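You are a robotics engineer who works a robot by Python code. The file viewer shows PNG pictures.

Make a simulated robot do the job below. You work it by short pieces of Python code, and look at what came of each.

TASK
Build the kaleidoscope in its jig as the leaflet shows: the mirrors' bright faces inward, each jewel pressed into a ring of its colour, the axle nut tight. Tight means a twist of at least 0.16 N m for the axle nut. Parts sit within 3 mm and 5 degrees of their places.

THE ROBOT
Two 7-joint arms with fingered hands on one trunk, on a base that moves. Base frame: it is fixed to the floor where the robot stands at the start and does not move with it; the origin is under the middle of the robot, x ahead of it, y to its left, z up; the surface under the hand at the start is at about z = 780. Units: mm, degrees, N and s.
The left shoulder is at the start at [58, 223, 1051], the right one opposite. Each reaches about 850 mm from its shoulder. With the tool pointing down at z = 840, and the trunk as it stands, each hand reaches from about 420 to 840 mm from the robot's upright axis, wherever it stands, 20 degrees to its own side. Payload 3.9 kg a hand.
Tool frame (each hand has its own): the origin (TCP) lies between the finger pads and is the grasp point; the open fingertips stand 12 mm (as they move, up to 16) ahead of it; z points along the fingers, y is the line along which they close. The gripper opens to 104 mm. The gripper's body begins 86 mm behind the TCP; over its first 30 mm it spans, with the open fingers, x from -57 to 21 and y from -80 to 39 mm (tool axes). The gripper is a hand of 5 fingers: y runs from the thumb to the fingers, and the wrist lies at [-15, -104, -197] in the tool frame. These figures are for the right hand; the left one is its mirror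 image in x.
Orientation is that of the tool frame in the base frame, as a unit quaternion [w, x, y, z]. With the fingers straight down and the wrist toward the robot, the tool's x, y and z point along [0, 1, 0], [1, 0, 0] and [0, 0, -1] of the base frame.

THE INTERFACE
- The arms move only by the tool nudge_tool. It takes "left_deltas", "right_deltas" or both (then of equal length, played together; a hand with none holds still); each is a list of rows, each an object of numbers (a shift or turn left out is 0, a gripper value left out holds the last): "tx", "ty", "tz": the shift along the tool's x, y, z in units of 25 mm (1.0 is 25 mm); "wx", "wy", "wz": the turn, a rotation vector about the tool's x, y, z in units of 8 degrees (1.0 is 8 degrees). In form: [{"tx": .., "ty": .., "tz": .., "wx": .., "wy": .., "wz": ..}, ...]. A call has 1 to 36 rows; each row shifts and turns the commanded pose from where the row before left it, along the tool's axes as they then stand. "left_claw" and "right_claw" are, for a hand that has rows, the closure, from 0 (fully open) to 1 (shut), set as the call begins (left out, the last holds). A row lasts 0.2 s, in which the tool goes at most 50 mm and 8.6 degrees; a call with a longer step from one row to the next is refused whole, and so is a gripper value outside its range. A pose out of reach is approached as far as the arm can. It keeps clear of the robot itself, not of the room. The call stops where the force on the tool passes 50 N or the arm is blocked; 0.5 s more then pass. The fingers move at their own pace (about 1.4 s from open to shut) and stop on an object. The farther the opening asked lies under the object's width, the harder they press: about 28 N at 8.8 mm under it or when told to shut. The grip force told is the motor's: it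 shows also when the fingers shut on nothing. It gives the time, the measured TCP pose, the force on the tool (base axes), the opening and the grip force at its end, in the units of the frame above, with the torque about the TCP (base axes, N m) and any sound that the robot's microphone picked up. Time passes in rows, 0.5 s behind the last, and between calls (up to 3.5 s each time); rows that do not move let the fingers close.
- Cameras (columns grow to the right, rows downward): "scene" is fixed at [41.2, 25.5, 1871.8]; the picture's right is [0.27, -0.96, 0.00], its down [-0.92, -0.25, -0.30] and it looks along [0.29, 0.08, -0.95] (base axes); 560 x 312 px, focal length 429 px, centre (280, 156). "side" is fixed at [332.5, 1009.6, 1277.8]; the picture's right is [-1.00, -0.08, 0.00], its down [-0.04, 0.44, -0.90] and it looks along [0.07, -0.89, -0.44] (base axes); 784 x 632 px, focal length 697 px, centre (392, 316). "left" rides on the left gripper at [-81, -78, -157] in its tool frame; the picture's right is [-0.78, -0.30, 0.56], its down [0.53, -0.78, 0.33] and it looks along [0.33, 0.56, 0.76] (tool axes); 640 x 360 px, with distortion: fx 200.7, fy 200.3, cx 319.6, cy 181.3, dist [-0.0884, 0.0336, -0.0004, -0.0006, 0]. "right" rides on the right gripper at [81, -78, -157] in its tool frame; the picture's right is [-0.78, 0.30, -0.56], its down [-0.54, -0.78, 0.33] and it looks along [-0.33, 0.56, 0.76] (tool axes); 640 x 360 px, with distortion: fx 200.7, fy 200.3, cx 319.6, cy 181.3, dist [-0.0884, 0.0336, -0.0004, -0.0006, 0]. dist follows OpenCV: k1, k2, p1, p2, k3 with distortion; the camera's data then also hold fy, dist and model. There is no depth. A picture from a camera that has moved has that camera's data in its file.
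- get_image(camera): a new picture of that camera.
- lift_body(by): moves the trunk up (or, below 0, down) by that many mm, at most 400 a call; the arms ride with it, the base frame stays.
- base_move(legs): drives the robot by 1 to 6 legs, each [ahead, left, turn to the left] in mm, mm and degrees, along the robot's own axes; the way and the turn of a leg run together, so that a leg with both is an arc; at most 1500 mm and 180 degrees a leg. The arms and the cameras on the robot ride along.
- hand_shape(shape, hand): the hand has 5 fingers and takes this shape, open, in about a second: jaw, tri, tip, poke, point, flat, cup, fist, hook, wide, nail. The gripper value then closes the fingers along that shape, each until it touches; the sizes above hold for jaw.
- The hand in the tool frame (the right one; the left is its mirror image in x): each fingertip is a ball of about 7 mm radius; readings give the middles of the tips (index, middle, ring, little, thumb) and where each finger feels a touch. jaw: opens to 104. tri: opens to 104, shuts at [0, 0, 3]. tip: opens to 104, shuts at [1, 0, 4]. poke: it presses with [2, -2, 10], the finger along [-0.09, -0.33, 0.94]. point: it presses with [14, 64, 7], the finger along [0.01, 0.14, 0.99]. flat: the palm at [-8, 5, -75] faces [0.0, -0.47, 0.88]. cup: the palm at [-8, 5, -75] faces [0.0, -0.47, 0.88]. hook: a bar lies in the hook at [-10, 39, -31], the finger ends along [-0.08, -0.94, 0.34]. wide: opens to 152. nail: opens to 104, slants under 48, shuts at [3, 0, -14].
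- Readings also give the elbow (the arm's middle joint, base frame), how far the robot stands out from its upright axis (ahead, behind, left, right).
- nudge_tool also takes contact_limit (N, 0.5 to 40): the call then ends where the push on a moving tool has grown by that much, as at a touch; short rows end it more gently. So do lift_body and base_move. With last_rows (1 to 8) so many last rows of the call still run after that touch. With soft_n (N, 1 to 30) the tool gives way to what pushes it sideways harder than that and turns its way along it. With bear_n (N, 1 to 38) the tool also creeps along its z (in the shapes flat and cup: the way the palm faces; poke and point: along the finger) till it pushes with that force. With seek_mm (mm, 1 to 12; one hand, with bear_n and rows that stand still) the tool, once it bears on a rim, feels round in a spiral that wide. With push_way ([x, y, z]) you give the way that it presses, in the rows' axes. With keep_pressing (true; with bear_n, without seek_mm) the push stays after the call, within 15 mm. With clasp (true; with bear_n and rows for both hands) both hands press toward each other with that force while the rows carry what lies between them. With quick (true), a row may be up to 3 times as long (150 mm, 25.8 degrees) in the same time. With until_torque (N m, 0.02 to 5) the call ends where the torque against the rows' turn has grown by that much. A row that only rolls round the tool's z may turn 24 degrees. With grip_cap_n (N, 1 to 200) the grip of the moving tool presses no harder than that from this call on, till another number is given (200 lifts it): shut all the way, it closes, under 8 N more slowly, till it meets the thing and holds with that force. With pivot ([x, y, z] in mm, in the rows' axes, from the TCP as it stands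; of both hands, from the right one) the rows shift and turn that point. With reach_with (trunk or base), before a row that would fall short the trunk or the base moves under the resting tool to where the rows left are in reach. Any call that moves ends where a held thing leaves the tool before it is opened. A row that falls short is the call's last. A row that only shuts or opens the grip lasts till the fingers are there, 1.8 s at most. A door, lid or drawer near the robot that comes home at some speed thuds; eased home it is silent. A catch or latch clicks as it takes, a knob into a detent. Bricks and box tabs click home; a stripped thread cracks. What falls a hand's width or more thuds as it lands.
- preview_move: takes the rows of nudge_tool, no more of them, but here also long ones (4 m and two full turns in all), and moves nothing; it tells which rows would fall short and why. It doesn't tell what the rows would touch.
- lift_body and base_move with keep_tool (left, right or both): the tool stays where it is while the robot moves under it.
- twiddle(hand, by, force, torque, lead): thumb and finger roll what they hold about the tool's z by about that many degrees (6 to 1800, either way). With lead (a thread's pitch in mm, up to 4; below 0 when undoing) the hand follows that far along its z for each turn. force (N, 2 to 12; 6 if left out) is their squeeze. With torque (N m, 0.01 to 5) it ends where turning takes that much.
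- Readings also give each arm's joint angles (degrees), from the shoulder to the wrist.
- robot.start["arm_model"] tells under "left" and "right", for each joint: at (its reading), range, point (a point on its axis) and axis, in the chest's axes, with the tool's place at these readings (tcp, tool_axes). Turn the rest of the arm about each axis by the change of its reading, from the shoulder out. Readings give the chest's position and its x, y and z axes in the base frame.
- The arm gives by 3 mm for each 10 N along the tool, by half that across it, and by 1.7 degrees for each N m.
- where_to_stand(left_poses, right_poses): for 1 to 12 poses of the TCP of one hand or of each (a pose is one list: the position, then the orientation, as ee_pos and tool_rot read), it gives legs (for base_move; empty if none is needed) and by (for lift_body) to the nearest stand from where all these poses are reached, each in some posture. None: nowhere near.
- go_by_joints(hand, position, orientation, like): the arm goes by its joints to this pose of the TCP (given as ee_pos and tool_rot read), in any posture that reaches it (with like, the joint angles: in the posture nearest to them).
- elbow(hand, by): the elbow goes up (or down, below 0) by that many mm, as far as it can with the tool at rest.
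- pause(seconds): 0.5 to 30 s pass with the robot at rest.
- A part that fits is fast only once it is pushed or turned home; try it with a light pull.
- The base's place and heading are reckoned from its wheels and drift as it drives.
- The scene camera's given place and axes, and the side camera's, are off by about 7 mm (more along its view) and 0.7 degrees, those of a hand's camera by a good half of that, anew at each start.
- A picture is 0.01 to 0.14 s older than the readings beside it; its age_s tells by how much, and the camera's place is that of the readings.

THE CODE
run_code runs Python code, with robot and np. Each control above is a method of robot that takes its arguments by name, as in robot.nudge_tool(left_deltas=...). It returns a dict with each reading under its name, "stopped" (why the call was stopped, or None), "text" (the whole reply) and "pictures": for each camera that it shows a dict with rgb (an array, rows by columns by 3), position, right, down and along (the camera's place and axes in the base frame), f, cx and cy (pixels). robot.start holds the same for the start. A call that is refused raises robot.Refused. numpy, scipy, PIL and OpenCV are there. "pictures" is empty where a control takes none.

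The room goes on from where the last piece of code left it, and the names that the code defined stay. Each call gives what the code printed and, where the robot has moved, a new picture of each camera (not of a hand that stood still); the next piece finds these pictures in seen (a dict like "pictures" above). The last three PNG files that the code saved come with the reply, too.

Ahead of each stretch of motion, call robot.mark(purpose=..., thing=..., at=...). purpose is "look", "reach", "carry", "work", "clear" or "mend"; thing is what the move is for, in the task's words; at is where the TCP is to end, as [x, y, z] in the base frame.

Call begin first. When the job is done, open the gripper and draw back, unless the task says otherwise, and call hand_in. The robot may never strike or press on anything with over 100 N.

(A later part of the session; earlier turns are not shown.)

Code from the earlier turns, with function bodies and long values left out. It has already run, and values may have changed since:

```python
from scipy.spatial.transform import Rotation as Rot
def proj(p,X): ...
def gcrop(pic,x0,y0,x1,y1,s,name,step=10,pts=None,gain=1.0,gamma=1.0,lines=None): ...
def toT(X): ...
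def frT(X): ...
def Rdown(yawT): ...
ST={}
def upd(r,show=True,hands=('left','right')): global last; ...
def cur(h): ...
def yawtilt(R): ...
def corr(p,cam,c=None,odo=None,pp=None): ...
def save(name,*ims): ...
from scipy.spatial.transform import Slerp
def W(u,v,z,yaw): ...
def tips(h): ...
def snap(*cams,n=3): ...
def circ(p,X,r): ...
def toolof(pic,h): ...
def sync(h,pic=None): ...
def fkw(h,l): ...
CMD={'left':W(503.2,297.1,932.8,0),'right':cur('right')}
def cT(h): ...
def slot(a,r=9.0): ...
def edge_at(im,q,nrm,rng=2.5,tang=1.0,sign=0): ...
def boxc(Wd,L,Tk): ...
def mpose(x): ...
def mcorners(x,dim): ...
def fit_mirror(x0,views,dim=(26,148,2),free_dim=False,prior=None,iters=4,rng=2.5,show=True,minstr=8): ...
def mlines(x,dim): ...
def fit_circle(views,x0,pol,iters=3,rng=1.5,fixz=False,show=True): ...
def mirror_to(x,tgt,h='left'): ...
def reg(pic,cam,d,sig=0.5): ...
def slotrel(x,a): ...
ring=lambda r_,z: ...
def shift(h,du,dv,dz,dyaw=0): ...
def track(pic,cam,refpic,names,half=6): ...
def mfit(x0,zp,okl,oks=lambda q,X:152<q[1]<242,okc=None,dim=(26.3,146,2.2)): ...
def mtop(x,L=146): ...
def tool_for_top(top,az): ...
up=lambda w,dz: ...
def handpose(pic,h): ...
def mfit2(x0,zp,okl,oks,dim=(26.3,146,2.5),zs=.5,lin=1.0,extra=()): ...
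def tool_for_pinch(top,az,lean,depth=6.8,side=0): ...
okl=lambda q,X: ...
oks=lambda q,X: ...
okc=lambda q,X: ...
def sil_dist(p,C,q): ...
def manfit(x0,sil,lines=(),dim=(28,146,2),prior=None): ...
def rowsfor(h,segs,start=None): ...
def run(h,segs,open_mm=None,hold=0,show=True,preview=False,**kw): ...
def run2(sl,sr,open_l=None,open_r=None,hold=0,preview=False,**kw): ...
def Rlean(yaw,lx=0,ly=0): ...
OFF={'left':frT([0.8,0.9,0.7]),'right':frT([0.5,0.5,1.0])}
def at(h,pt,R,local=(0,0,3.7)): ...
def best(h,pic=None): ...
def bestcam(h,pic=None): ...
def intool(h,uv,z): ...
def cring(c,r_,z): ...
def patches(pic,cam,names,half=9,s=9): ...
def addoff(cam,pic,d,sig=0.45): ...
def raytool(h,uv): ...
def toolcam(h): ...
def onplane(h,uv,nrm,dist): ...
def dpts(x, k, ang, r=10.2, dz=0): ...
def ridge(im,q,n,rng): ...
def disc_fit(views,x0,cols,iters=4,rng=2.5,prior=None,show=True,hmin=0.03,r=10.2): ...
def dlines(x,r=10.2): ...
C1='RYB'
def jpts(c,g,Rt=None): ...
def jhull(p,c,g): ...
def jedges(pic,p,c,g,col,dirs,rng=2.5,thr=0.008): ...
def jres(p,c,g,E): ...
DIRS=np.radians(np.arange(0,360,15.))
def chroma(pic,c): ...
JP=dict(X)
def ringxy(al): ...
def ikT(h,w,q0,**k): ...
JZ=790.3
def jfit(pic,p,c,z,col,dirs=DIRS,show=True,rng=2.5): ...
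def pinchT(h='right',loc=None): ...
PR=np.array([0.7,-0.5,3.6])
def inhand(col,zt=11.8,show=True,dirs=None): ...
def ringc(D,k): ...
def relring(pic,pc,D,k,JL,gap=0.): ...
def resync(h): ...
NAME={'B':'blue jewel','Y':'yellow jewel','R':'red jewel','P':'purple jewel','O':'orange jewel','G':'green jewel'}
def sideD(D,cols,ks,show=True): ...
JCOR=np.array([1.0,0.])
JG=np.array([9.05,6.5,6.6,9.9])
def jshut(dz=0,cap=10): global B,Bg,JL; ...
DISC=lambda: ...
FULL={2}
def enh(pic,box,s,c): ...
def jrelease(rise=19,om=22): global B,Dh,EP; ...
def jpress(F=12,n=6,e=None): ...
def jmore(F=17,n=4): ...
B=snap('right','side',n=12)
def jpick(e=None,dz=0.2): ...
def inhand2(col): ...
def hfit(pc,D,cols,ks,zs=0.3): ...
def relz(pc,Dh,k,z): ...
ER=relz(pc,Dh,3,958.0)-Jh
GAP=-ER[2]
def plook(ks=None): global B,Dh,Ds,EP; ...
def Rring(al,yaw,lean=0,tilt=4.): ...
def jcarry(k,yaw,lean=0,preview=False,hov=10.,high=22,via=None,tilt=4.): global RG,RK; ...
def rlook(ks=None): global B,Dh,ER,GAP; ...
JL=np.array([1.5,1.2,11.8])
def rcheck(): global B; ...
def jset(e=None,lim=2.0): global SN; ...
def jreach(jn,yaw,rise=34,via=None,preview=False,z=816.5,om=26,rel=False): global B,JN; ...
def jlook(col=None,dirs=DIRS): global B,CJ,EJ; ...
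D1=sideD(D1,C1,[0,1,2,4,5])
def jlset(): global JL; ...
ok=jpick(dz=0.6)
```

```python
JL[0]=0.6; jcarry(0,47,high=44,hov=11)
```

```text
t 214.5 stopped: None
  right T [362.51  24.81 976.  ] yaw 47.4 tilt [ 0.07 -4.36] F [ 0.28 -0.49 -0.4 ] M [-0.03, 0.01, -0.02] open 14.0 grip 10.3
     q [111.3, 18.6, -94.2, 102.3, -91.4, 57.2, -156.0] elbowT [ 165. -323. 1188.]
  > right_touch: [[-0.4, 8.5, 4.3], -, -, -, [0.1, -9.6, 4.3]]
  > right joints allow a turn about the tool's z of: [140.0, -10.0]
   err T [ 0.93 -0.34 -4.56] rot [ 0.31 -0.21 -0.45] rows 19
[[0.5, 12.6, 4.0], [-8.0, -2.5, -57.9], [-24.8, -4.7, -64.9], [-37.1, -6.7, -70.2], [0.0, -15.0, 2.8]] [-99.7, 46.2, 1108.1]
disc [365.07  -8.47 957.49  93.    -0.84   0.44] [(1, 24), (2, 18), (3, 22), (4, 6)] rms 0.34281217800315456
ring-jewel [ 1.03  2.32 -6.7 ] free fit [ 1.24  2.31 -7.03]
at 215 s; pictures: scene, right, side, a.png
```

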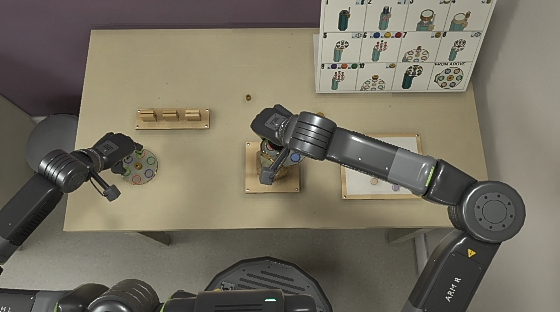

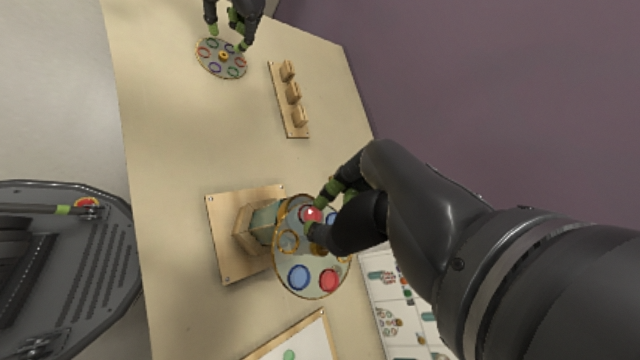

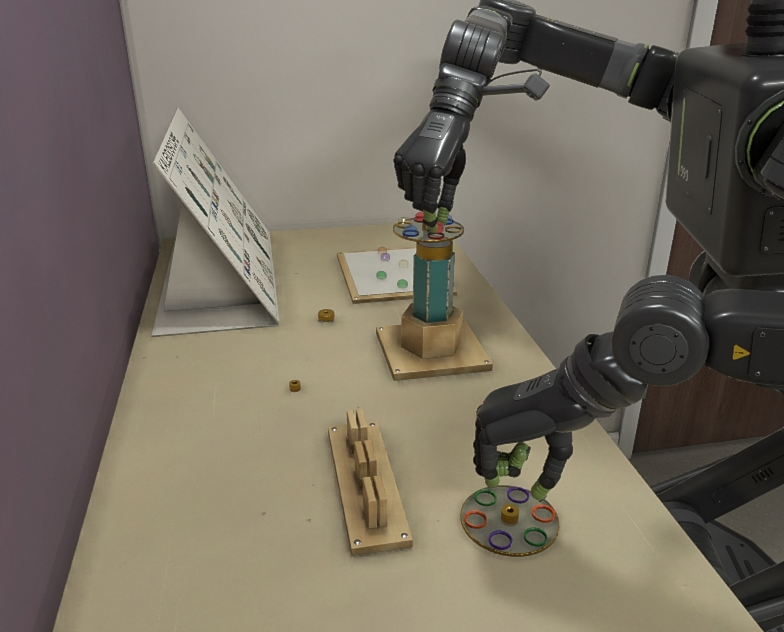

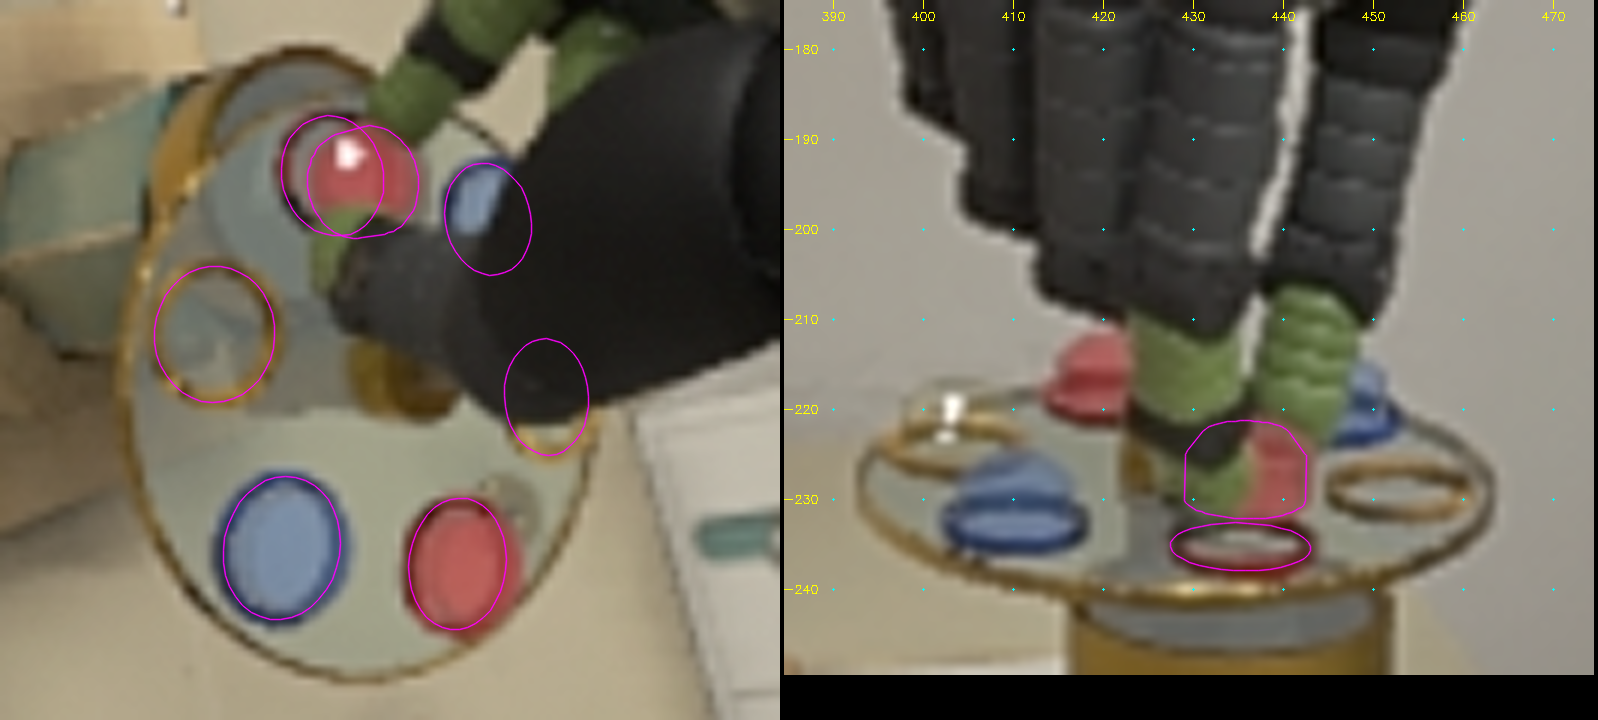

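```python
jset(np.array([1.1,2.2]))
```

```text
t 217.2 stopped: stopped in row 11 (right hand): the force on the tool changed by as much as was asked; the commanded pose now lies on the row's line, as far along as the tool got
  right T [361.61  25.68 967.7 ] yaw 47.4 tilt [ 0.07 -4.36] F [0.57 0.57 0.7 ] M [-0.02, 0.0, 0.03] open 14.1 grip 9.9
     q [110.4, 18.2, -94.9, 102.3, -92.7, 56.5, -155.4] elbowT [ 168. -319. 1182.]
  > right_touch: [[1.3, 8.1, 4.3], -, -, -, [-0.4, -10.3, 3.7]]
  > right joints allow a turn about the tool's z of: [140.0, -10.0]
  > stopped in row 11 (right hand): the force on the tool changed by as much as was asked; the commanded pose now lies on the row's line, as far along as the tool got
   err T [-1.07 -1.67  1.84] rot [ 0.31 -0.21 -0.45] rows 12
at 217 s; pictures: scene, right, side, a.png
```

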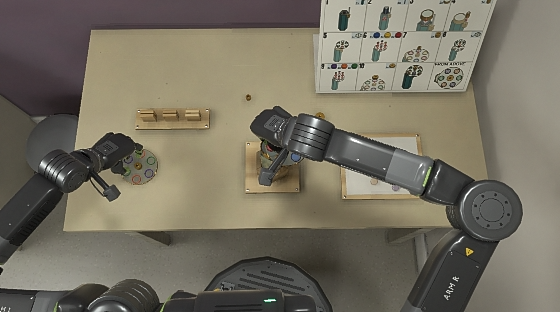

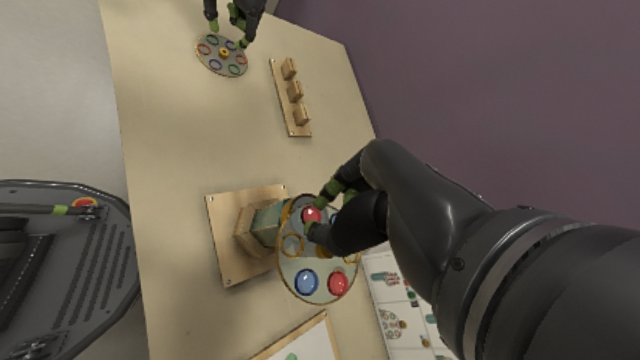

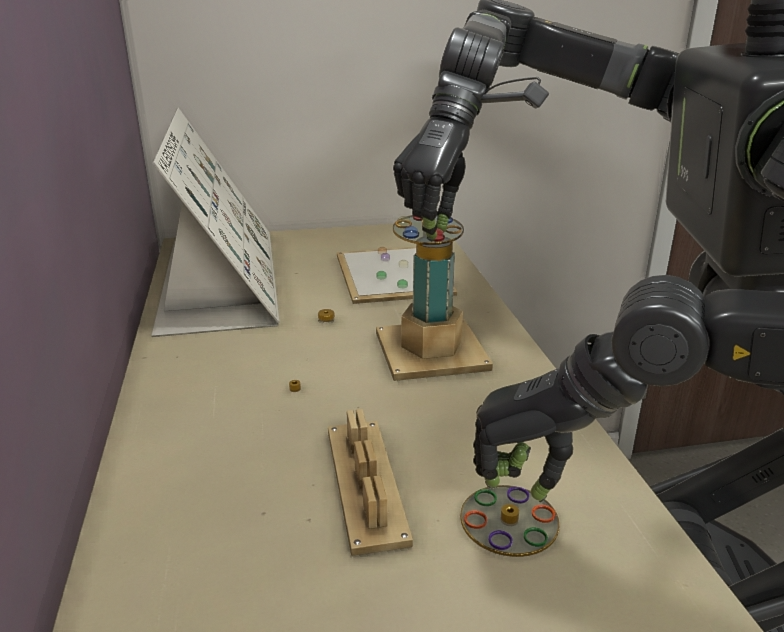

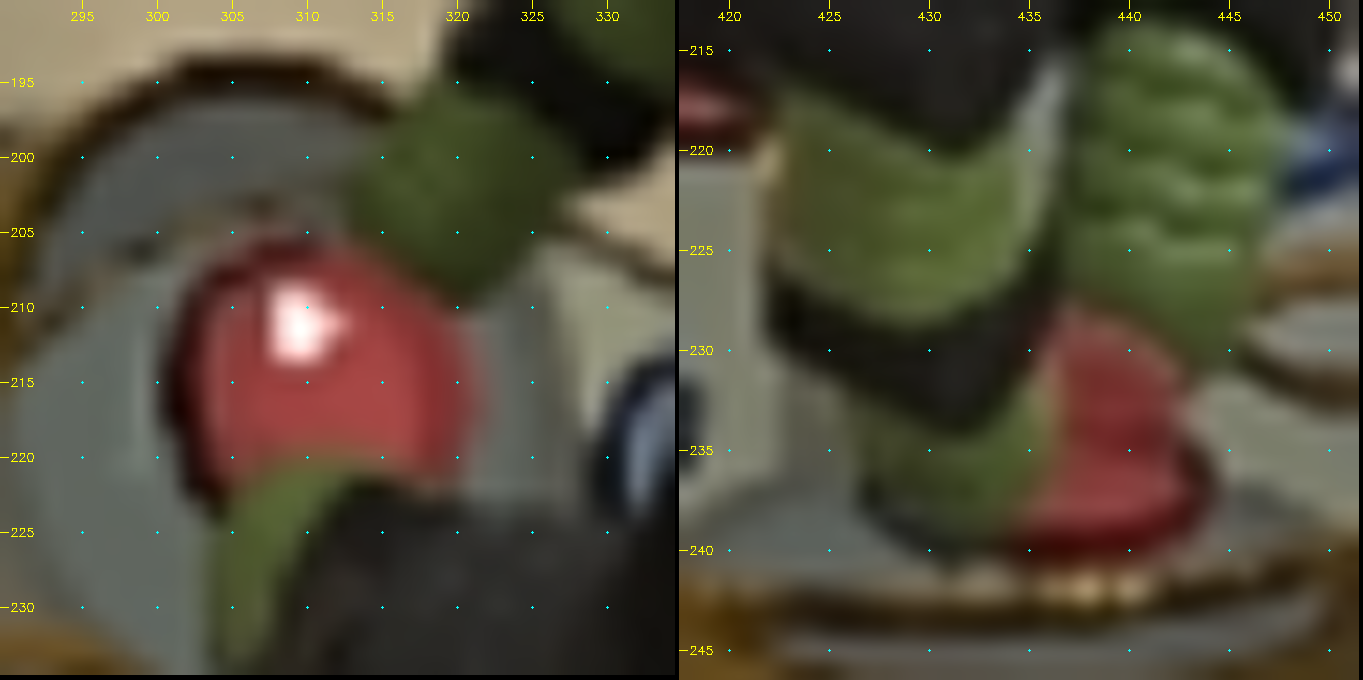

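```python
def jbear(F=8,n=3):
    robot.mark(purpose='work',thing=NAME[JN[0]],at=list(CMD['right'][0]-[0,0,3]))
    r=robot.nudge_tool(right_deltas=[{}]*n,bear_n=F); upd(r,hands=('right',))
    ok='snap' in r['text']; print('SNAP' if ok else 'no snap')
    if ok: FULL.add(RK)
    CMD['right']=(cur('right')[0]-[0,0,0.4*max(ST['right_wrist_force'][2],0)]-OFF['right'],RG)
    rcheck(); return ok
jbear(8,4)
```

```text
t 218.2 stopped: None
  right T [364.18  27.46 966.2 ] yaw 47.3 tilt [ 0.17 -4.42] F [-0.68 -0.95  9.8 ] M [-0.1, 0.06, -0.03] open 14.5 grip 9.8
     q [110.2, 18.2, -94.9, 102.2, -93.1, 56.3, -155.3] elbowT [ 173. -316. 1184.]
  > left_mean force: [0.31, -0.06, -0.27]
  > right_mean force: [-0.04, -0.41, 5.73]
  > right_touch: [[1.3, 7.2, 4.1], -, -, -, [0.7, -11.9, 6.0]]
  > right joints allow a turn about the tool's z of: [140.0, -10.0]
  > heard: snap
SNAP
at 218 s; pictures: scene, side, a.png
```

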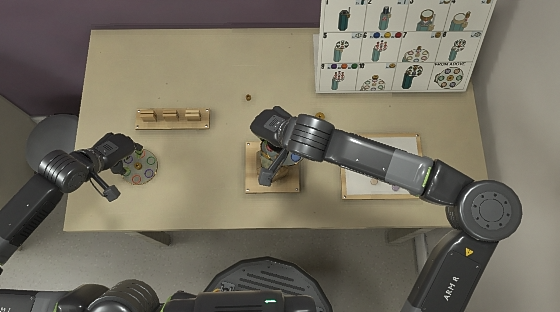

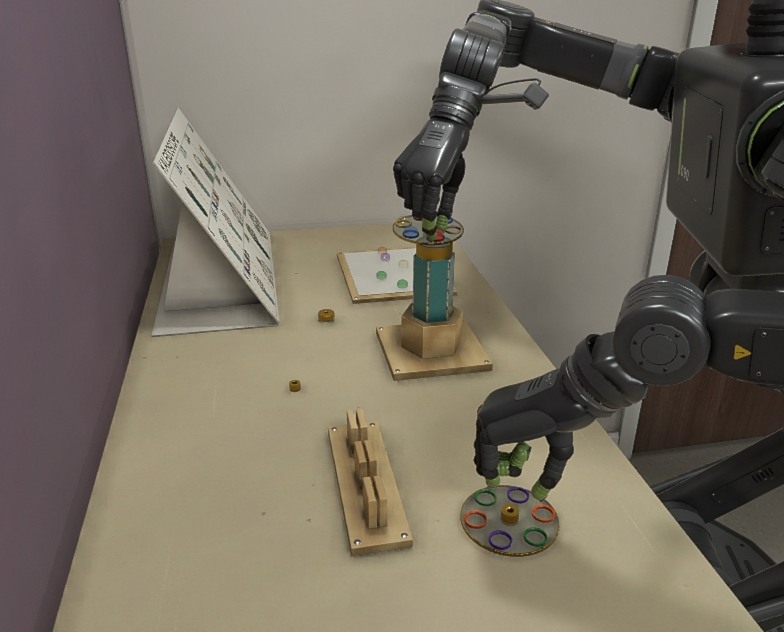

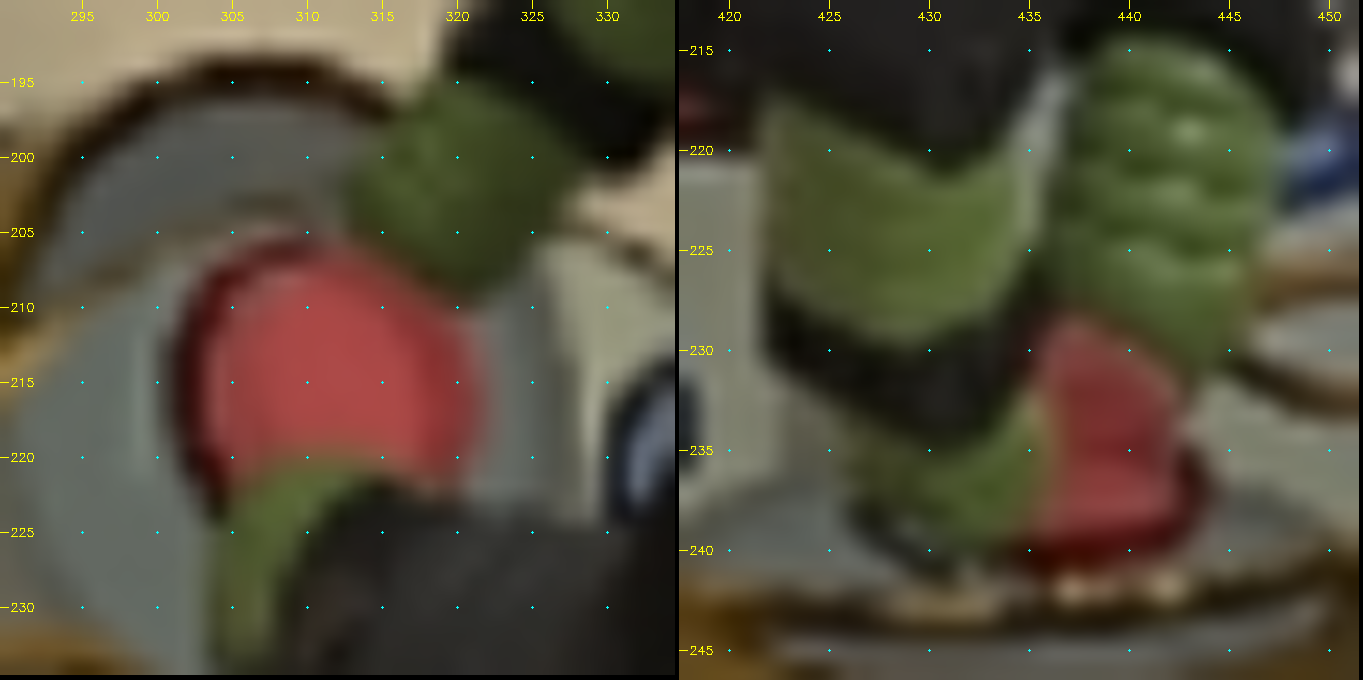

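```python
c=CMD['right']; CMD['right']=(c[0],c[1])
def jreach(jn,yaw,rise=34,via=None,preview=False,z=815.5,om=26,rel=0):
    global B,JN
    JN=jn; c=CMD['right']; cu=toT(c[0]); t=JP[jn]+JCOR
    g=at('right',[*t,z],Rdown(yaw),local=PR)
    sl=Slerp([0,1],Rot.from_matrix([c[1],g[1]])); Rm=lambda f:sl([f]).as_matrix()[0]
    if via is None: via=[W(cu[0]+.3*(t[0]-cu[0]),min(cu[1]-70,-115),cu[2]+rise-5,Rm(.5))]
    segs=([([up(c,rel)],dict(n=2,ease=False))] if rel else [])+[([up(c,rise)]+via+[up(g,48),g],dict(v=38,w=7,rounding=40))]
    if preview:
        for p,R in rowsfor('right',segs)[1][:9]: print(np.round(toT(p)),round(yawtilt(R)[0]),end='; ')
        return run('right',segs,preview=True)
    robot.mark(purpose='reach',thing=NAME[jn[0]],at=list(g[0]))
    run('right',segs,open_mm=om)
    jlook()
JCOR=np.array([0.3,0.8])
jreach('Y2',-25,rise=68,rel=6,preview=True)
jreach('Y2',-25,rise=68,rel=6)
D1=sideD(D1,C1,[0,1,2,4,5])
```

```text
[364.  27. 961.] 47; [364.  27. 964.] 47; [364.  27. 967.] 47; [364.  27. 986.] 47; [ 364.   24. 1017.] 47; [ 363.    6. 1029.] 42; [ 361.  -21. 1028.] 35; [ 360.  -47. 1027.] 28; [ 359.  -74. 1026.] 21; 18 every row is in reach
t 222.3 stopped: None
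  right T [ 341.11 -276.68  821.7 ] yaw -24.6 tilt [ 0.03 -0.62] F [ 0.54 -0.67  0.9 ] M [0.03, -0.01, 0.0] open 27.1 grip 0.2
     q [101.5, 51.9, -113.1, 116.7, -135.2, 66.5, -91.3] elbowT [  40. -454. 1116.]
  > right joints allow a turn about the tool's z of: [300.0, -50.0]
   err T [-0.66 -0.59  3.6 ] rot [-0.29 -0.55 -0.38] rows 18
jewel [ 342.91 -274.56] 20 rms 0.16 bias 0.07
pinch [ 341.45 -276.19  817.56] corr [1.46 1.63] chest [-98.3, 44.9, 1105.8]
disc [362.93  -9.28 958.27  93.67   0.5    0.23] [(0, 16), (1, 18), (2, 13), (4, 9), (5, 13)] rms 0.36329753278713905
at 222 s; pictures: scene, right, side, a.png
```

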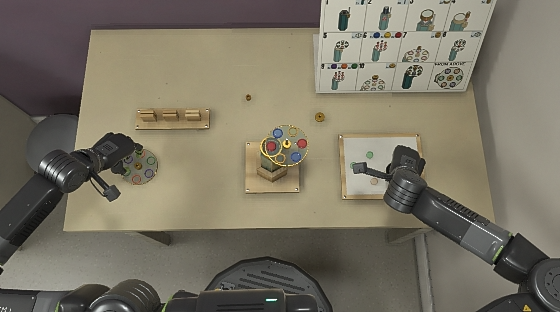

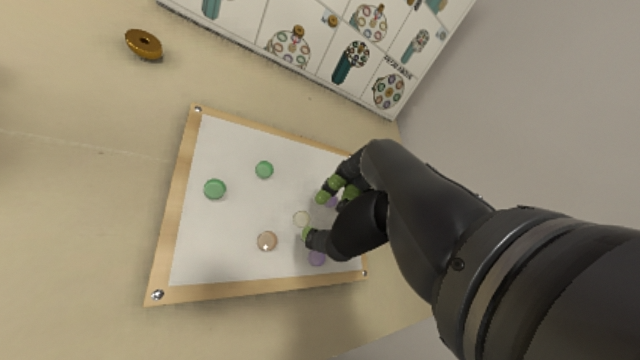

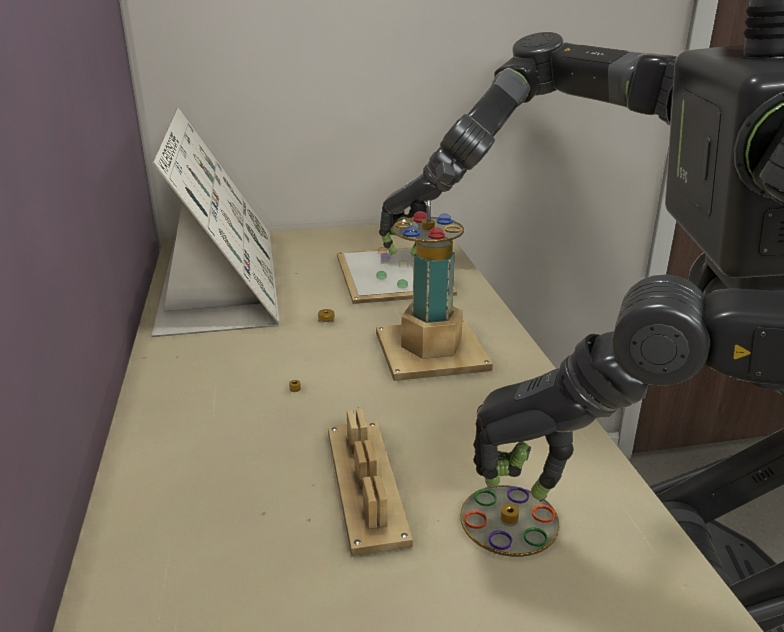

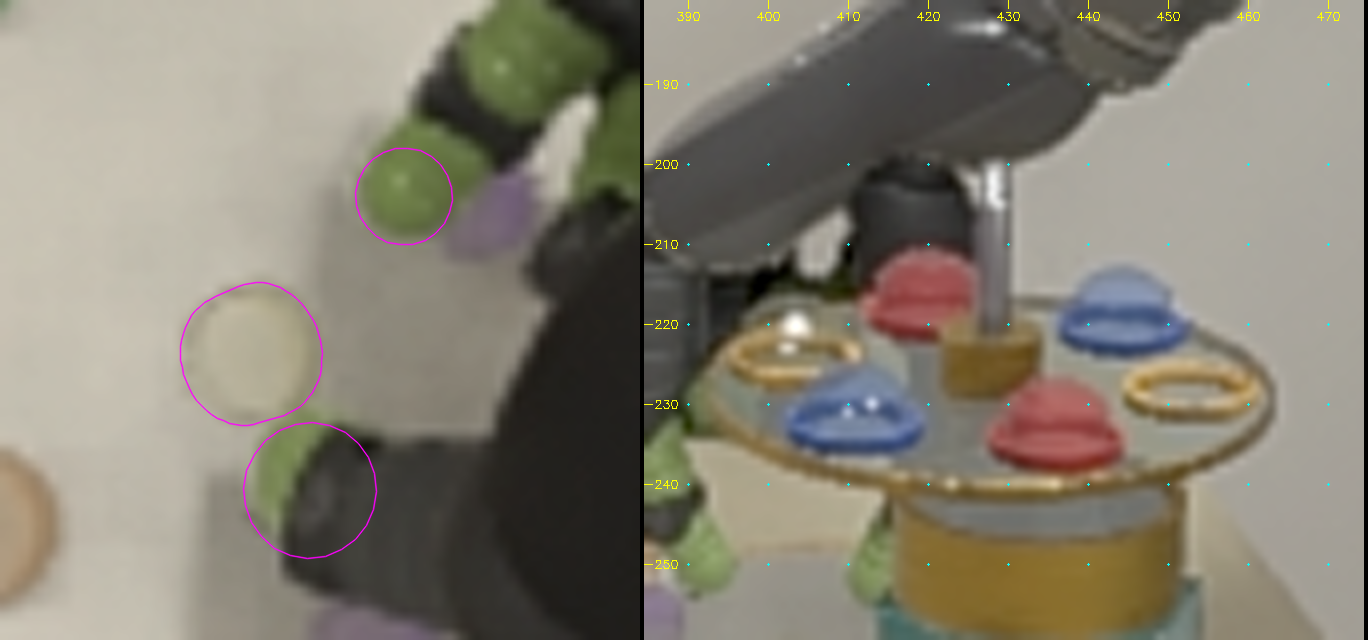

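```python
ok=jpick(dz=0.6); print(ok); jlset(); D1[3]=94.3; D1[2]=958.1
jcarry(1,-60,high=40,hov=12,preview=True)
g=at('right',[*ringc(D1,1)[:2],957],RG,local=JL); print(ikT('right',g,np.array(ST['right_joint angles']))[:3])
```

```text
t 224.7 stopped: stopped in row 9 (right hand): the force on the tool changed by as much as was asked; the commanded pose now lies on the row's line, as far along as the tool got
  right T [ 342.53 -276.45  801.4 ] yaw -24.6 tilt [ 0.03 -0.62] F [ 0.51 -0.04  0.3 ] M [0.02, -0.01, -0.01] open 26.8 grip 0.1
     q [100.1, 50.7, -114.9, 115.4, -137.6, 64.9, -89.1] elbowT [  44. -449. 1107.]
  > right_touch: [[2.7, 22.2, 12.0], -, -, -, [3.3, -24.1, 11.9]]
  > right joints allow a turn about the tool's z of: [300.0, -40.0]
  > stopped in row 9 (right hand): the force on the tool changed by as much as was asked; the commanded pose now lies on the row's line, as far along as the tool got
   err T [-0.7  -1.98  7.16] rot [-0.29 -0.55 -0.38] rows 10
t 225.9 stopped: None
  right T [ 342.59 -276.99  801.7 ] yaw -24.6 tilt [ 0.03 -0.62] F [0.31 0.74 0.9 ] M [-0.02, -0.02, 0.0] open 14.6 grip 9.7
     q [100.2, 50.7, -114.9, 115.6, -137.6, 65.0, -89.1] elbowT [  44. -449. 1107.]
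  > left_mean force: [-0.24, -0.18, 0.09]
  > right_mean force: [0.0, -0.11, 0.8]
  > right_touch: [[-0.3, 7.5, 4.5], -, -, -, [0.9, -10.3, 4.4]]
  > right joints allow a turn about the tool's z of: [300.0, -40.0]
   err T [-0.65 -2.52 -0.3 ] rot [-0.29 -0.55 -0.38] rows 3
[[1.2, 11.8, 2.7], [-7.7, -4.0, -49.5], [-24.2, -6.8, -58.1], [-35.4, -7.4, -63.9], [0.0, -14.7, 2.8]]
jewel [ 343.59 -276.62] 19 rms 0.30 bias 0.26
JL [ 0.45  0.54 12.44]
True
jewel [ 344.53 -277.07] 13 rms 0.30 bias -0.13
jewel [ 343.53 -276.56] 18 rms 0.32 bias 0.26
[ 0.44  1.59 12.31] [ 0.48  0.46 12.31]
JL [ 0.8   0.37 12.31] touch mid [ 0.3  -1.4   4.45]
[ 336. -149.  986.] -46; [ 335. -126. 1006.] -49; [ 333. -102. 1019.] -53; [ 332.  -75. 1026.] -55; [ 331.  -45. 1025.] -57; [ 330.  -16. 1023.] -59; [ 329.    4. 1011.] -60; [329.   6. 992.] -60; [329.   6. 981.] -60; 17 every row is in reach
(array([ 125.86,   -6.23, -107.28,   98.76,  -87.9 ,   98.2 ,  -36.75]), np.float64(2.51675540961945e-13), np.float64(16.774938651412924))
at 226 s; pictures: scene, right, side, a.png
```

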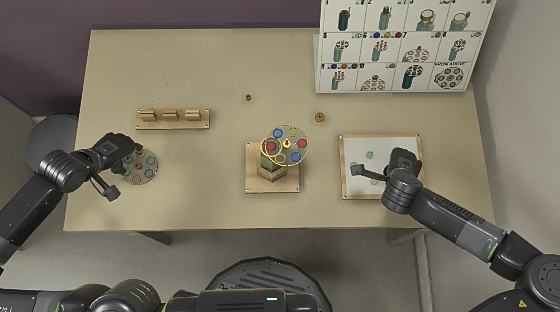

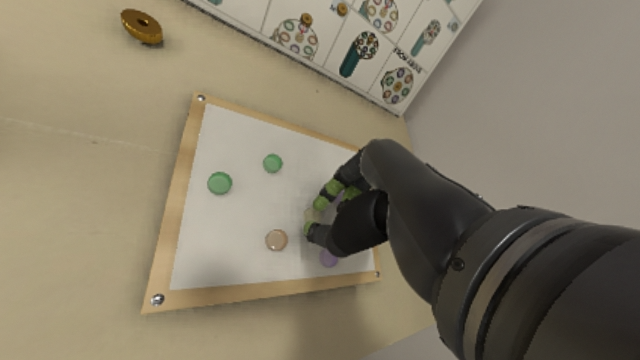

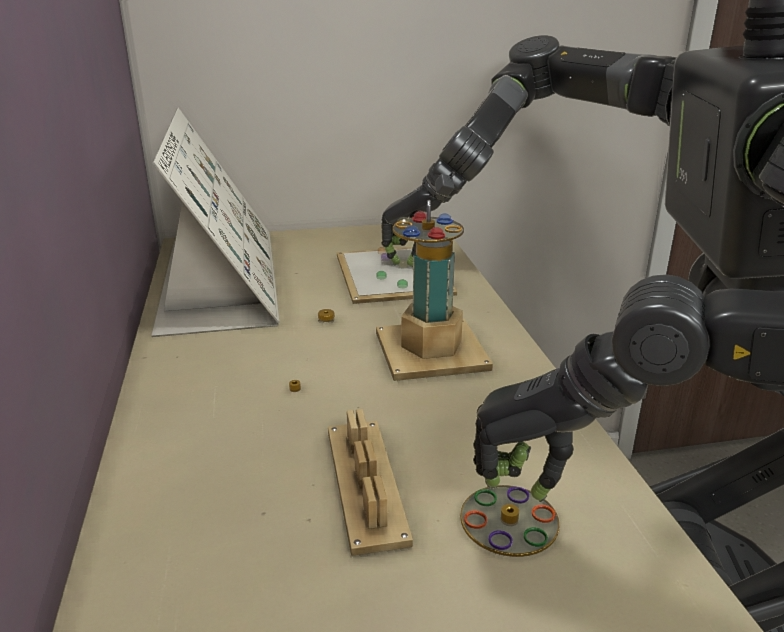

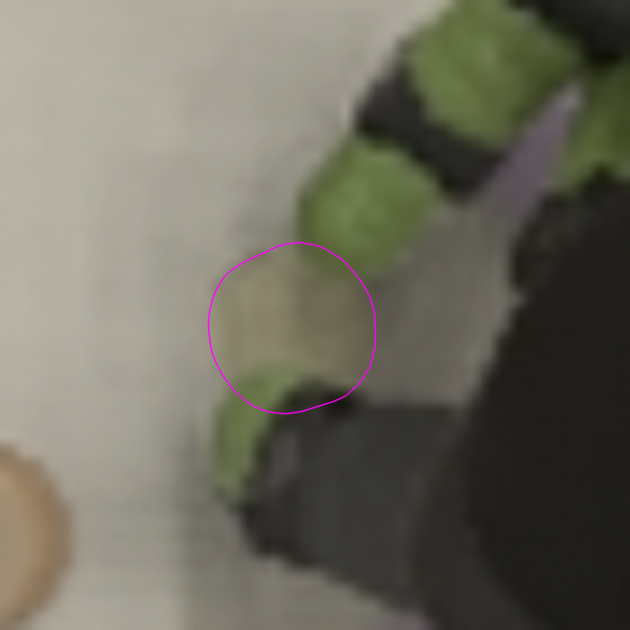

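```python
JL[1]=0.6; jcarry(1,-60,high=40,hov=13)
```

```text
t 229.8 stopped: None
  right T [328.57   5.25 980.9 ] yaw -59.9 tilt [ 3.42 -2.33] F [-0.74 -0.42 -0.5 ] M [-0.01, 0.0, 0.02] open 10.4 grip 10.4
     q [121.4, -3.7, -100.3, 99.3, -92.1, 106.5, -37.9] elbowT [ 190. -195. 1242.]
  > right_touch: [[0.4, 8.0, 5.4], -, -, -, [0.6, -10.2, 6.3]]
  > right joints allow a turn about the tool's z of: [270.0, -120.0]
   err T [-0.42 -0.7  -1.41] rot [-0.43 -0.46 -0.15] rows 17
[[1.1, 12.3, 3.9], [-7.7, -2.3, -58.9], [-24.7, -4.6, -66.6], [-37.1, -5.7, -70.8], [0.5, -14.2, 3.0]] [-97.5, 47.1, 1107.0]
disc [365.71 -10.31 957.54  94.63   0.16   0.53] [(0, 11), (2, 9), (3, 19), (4, 19), (5, 24)] rms 0.44475778136311317
ring-jewel [  3.43  -0.6  -10.84] free fit [  3.47  -0.19 -10.22]
at 230 s; pictures: scene, right, side, a.png
```

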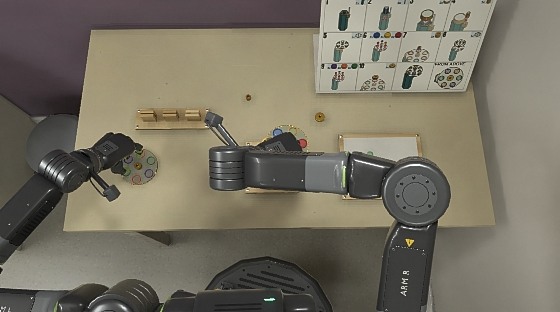

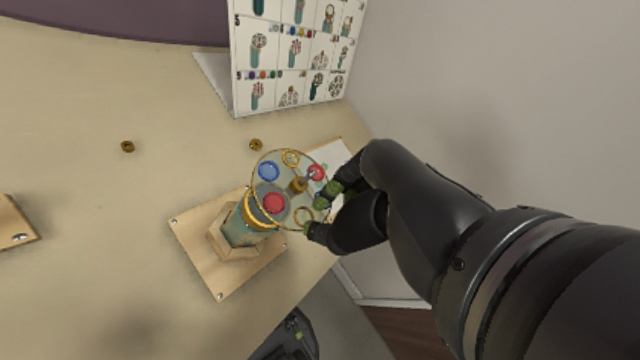

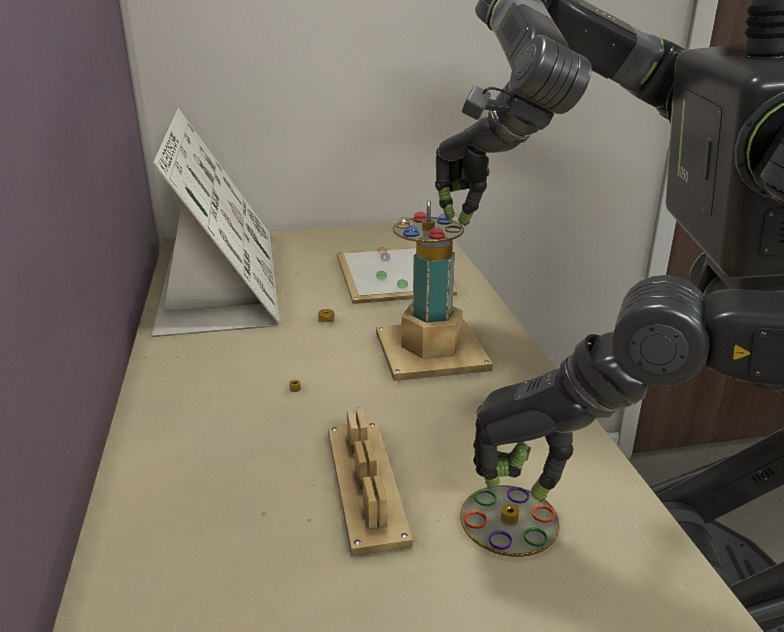

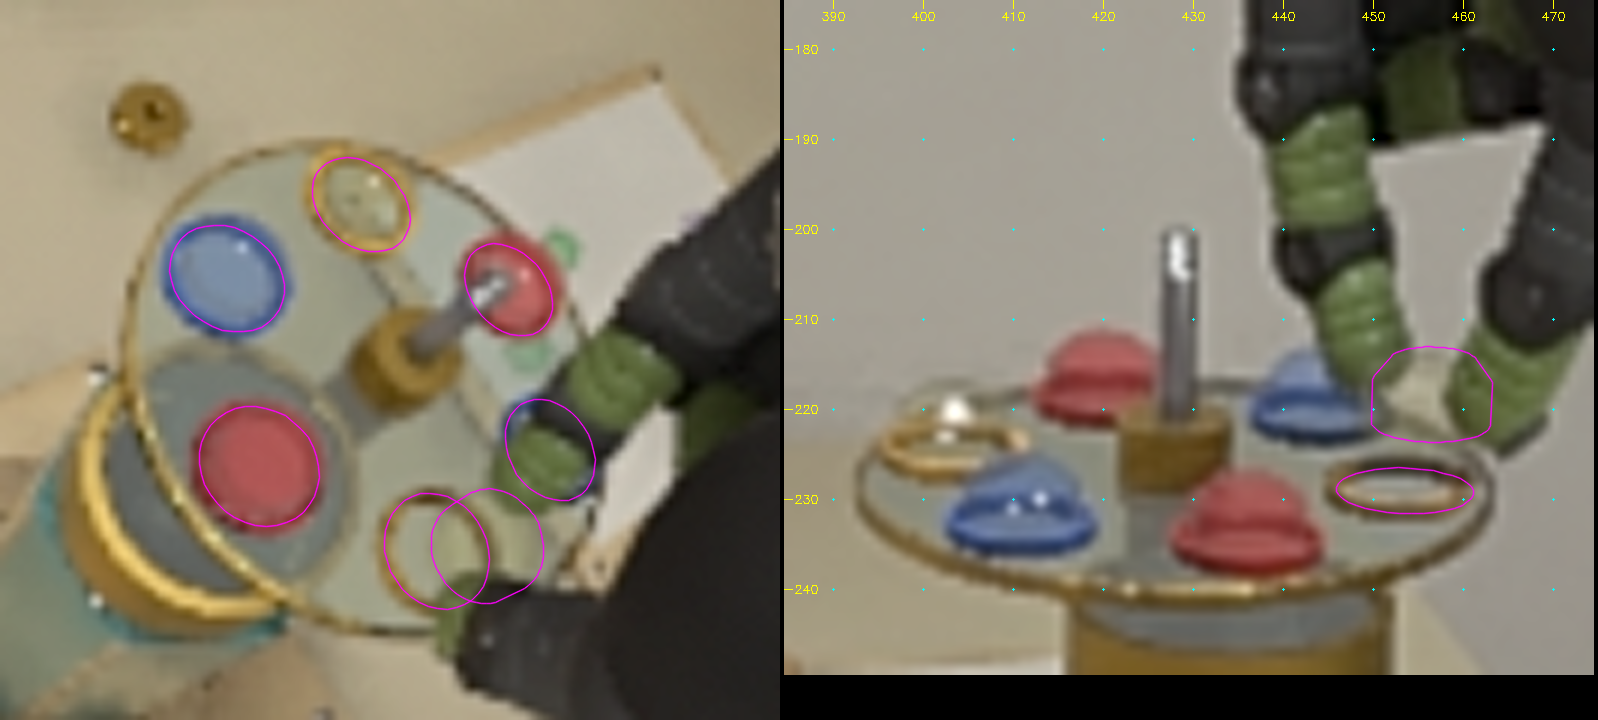

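```python
def jset(e=None,lim=2.0,cap=None,gap=None):
    global SN
    e=ER if e is None else e; d=(GAP if gap is None else gap)-2; k={} if cap is None else dict(grip_cap_n=cap)
    r=run('right',[([shift('right',e[0],e[1],-max(d-2.5,0))],dict(n=2,ease=False)),([shift('right',e[0],e[1],-(d+10))],dict(n=10,ease=False))],contact_limit=lim,**k)
    SN='snap' in r['text']
    if SN: FULL.add(RK)
    rcheck()
jset(np.array([3.4,-0.6]),cap=7,gap=9,lim=3)
```

```text
t 232.7 stopped: stopped in row 12 (right hand): the force on the tool changed by as much as was asked; the commanded pose now lies on the row's line, as far along as the tool got
  right T [332.03   5.74 966.8 ] yaw -59.8 tilt [ 3.39 -2.1 ] F [-0.16 -0.58  2.1 ] M [0.05, 0.02, -0.02] open 11.1 grip 6.7
     q [117.8, -3.7, -99.4, 99.0, -95.4, 108.2, -37.7] elbowT [ 200. -197. 1220.]
  > right_touch: [[0.4, 8.1, 4.2], -, -, -, [1.6, -9.1, 5.0]]
  > right joints allow a turn about the tool's z of: [260.0, -120.0]
  > heard: snap
  > stopped in row 12 (right hand): the force on the tool changed by as much as was asked; the commanded pose now lies on the row's line, as far along as the tool got
   err T [-0.36  0.39  1.49] rot [-0.21 -0.37 -0.25] rows 12
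at 233 s; pictures: scene, right, side, a.png
```

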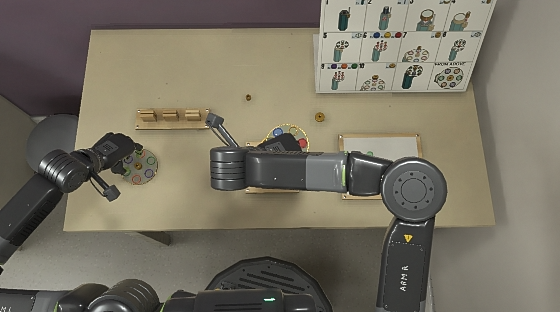

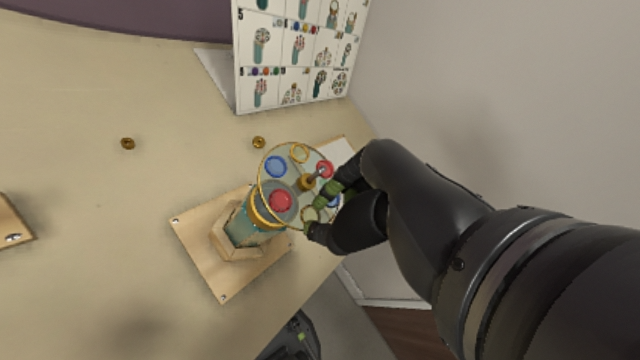

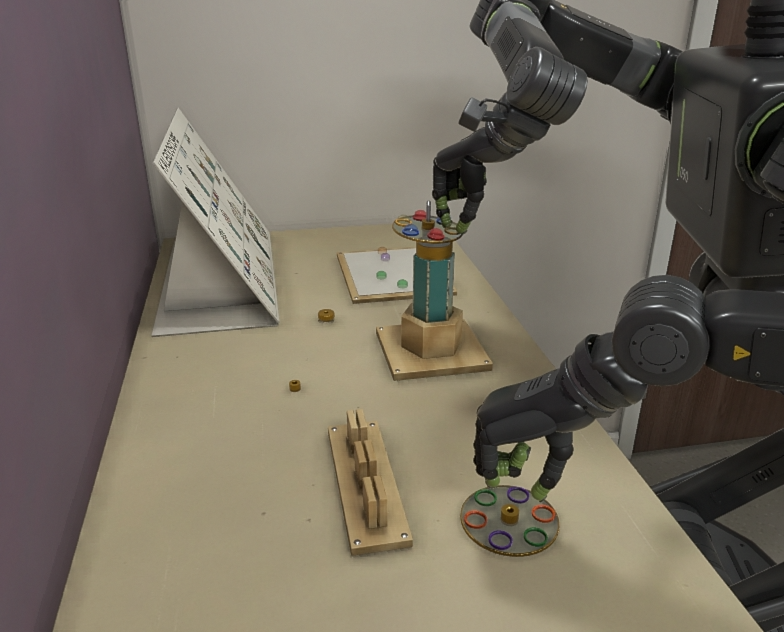

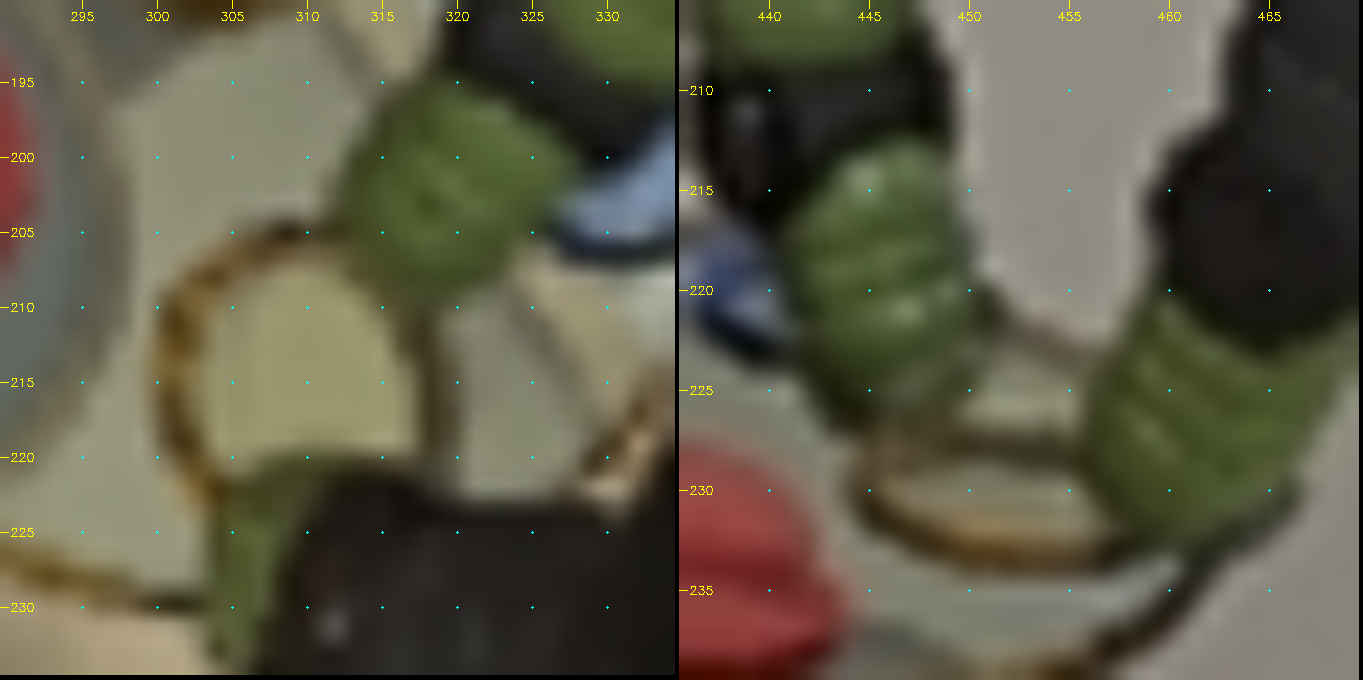

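```python
JN='P2'; c=CMD['right']; cu=toT(c[0]); t=JP[JN]+JCOR
g=at('right',[*t,817],Rdown(-55),local=PR)
sr=[([up(c,3)],dict(n=2,ease=False)),([up(c,56),W(322,-115,1015,-57),up(g,48),g],dict(v=38,w=7,rounding=40))]
SS=np.array([565.8,89.8,789.8]); PL=np.array([-0.8,-0.5,3.6])
gl=at('left',[SS[0],SS[1],809],Rdown(-50),local=PL); cl=CMD['left']
sl=[([W(400,330,885,-37),up(gl,62),gl],dict(v=30,rounding=50))]
for p,R in rowsfor('left',sl)[1]: print(np.round(toT(p)),end=' ')
print(len(rowsfor('right',sr)[0]))
run2(sl,sr,preview=True)
```

```text
[369. 378. 827.] [375. 369. 837.] [385. 353. 857.] [397. 335. 873.] [410. 315. 882.] [425. 293. 883.] [441. 270. 882.] [457. 247. 881.] [473. 224. 880.] [489. 201. 879.] [505. 178. 878.] [521. 155. 877.] [537. 131. 876.] [552. 109. 874.] [563.  94. 864.] [566.  89. 841.] [566.  89. 822.] [566.  89. 812.] 16
17 every row is in reach
left fingertips at the last pose, as now bent (base frame): [[541.0, 228.0, 807.0], [523.0, 249.0, 858.0], [530.0, 265.0, 866.0], [535.0, 276.0, 874.0], [503.0, 255.0, 808.0]]
right fingertips at the last pose, as now bent (base frame): [[380.0, -210.0, 819.0], [363.0, -207.0, 882.0], [351.0, -219.0, 889.0], [342.0, -228.0, 894.0], [359.0, -194.0, 819.0]]
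at 233 s; pictures: scene, side
```

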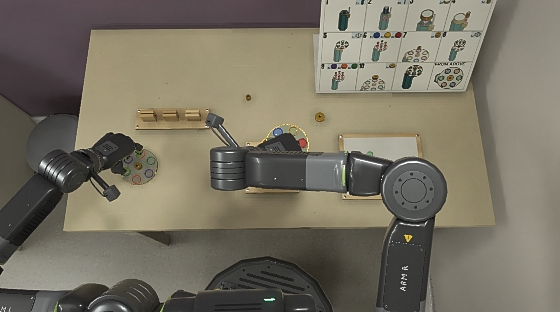

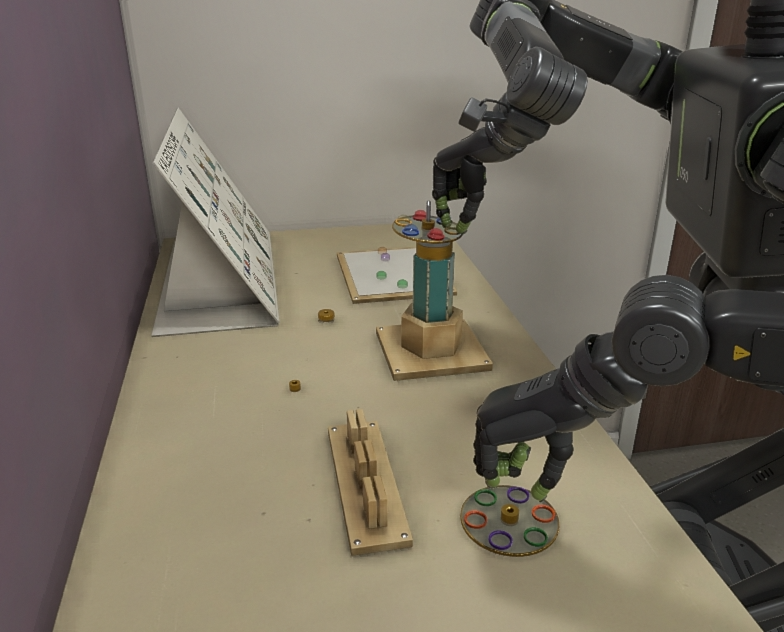

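```python
robot.mark(purpose='reach',thing='short spacer',at=list(gl[0]))
run2(sl,sr,open_l=24,open_r=25,hold=1)
B=snap('left','side','right',n=6); pl=bestcam('left'); ps=corr(B['side'],'side'); tp=tips('left')
D1=sideD(D1,C1,[0,1,2,4,5])
a=gcrop(B['left'],300,180,370,250,9,None,lines=[proj(pl,cring(SS[:2],7,789.8)),proj(pl,cring(SS[:2],7,781)),circ(pl,tp[0],6.3),circ(pl,tp[4],7.7)],gamma=0.8)
b=gcrop(B['side'],270,350,320,400,12,None,lines=[proj(ps,cring(SS[:2],7,789.8)),proj(ps,cring(SS[:2],7,781)),circ(ps,tp[0],6.3),circ(ps,tp[4],7.7)],gamma=0.8)
save('a.png',a,b)
gcrop(B['side'],385,190,475,260,12,'b.png',gamma=0.9);
```

```text
t 237.1 stopped: None
  left T [568.04  94.99 809.9 ] yaw -49.5 tilt [0.32 0.66] F [-0.88 -0.17  0.4 ] M [-0.02, -0.05, 0.01] open 24.3 grip 0.2
     q [99.8, 40.3, -114.1, 79.3, 92.9, -32.8, 5.8] elbowT [ 318.  394. 1116.]
  right T [ 302.82 -292.87  822.7 ] yaw -54.5 tilt [-0.15 -0.49] F [ 0.32  0.02 -1.  ] M [-0.01, 0.0, 0.0] open 23.0 grip 0.1
     q [110.3, 45.3, -124.6, 120.5, -127.9, 81.9, -57.7] elbowT [  64. -431. 1155.]
  > left joints allow a turn about the tool's z of: [70.0, 0.0]
  > right joints allow a turn about the tool's z of: [270.0, -70.0]
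   left err [ 2.11  5.96 -2.  ] [ 0.29  0.67 -0.5 ]
   right err [0.92 0.3  3.1 ] [-0.32 -0.4  -0.47]
disc [363.5  -9.3 958.1  94.3   0.    0. ] [] rms 0.0
at 237 s; pictures: scene, right, left, side, a.png, b.png
```

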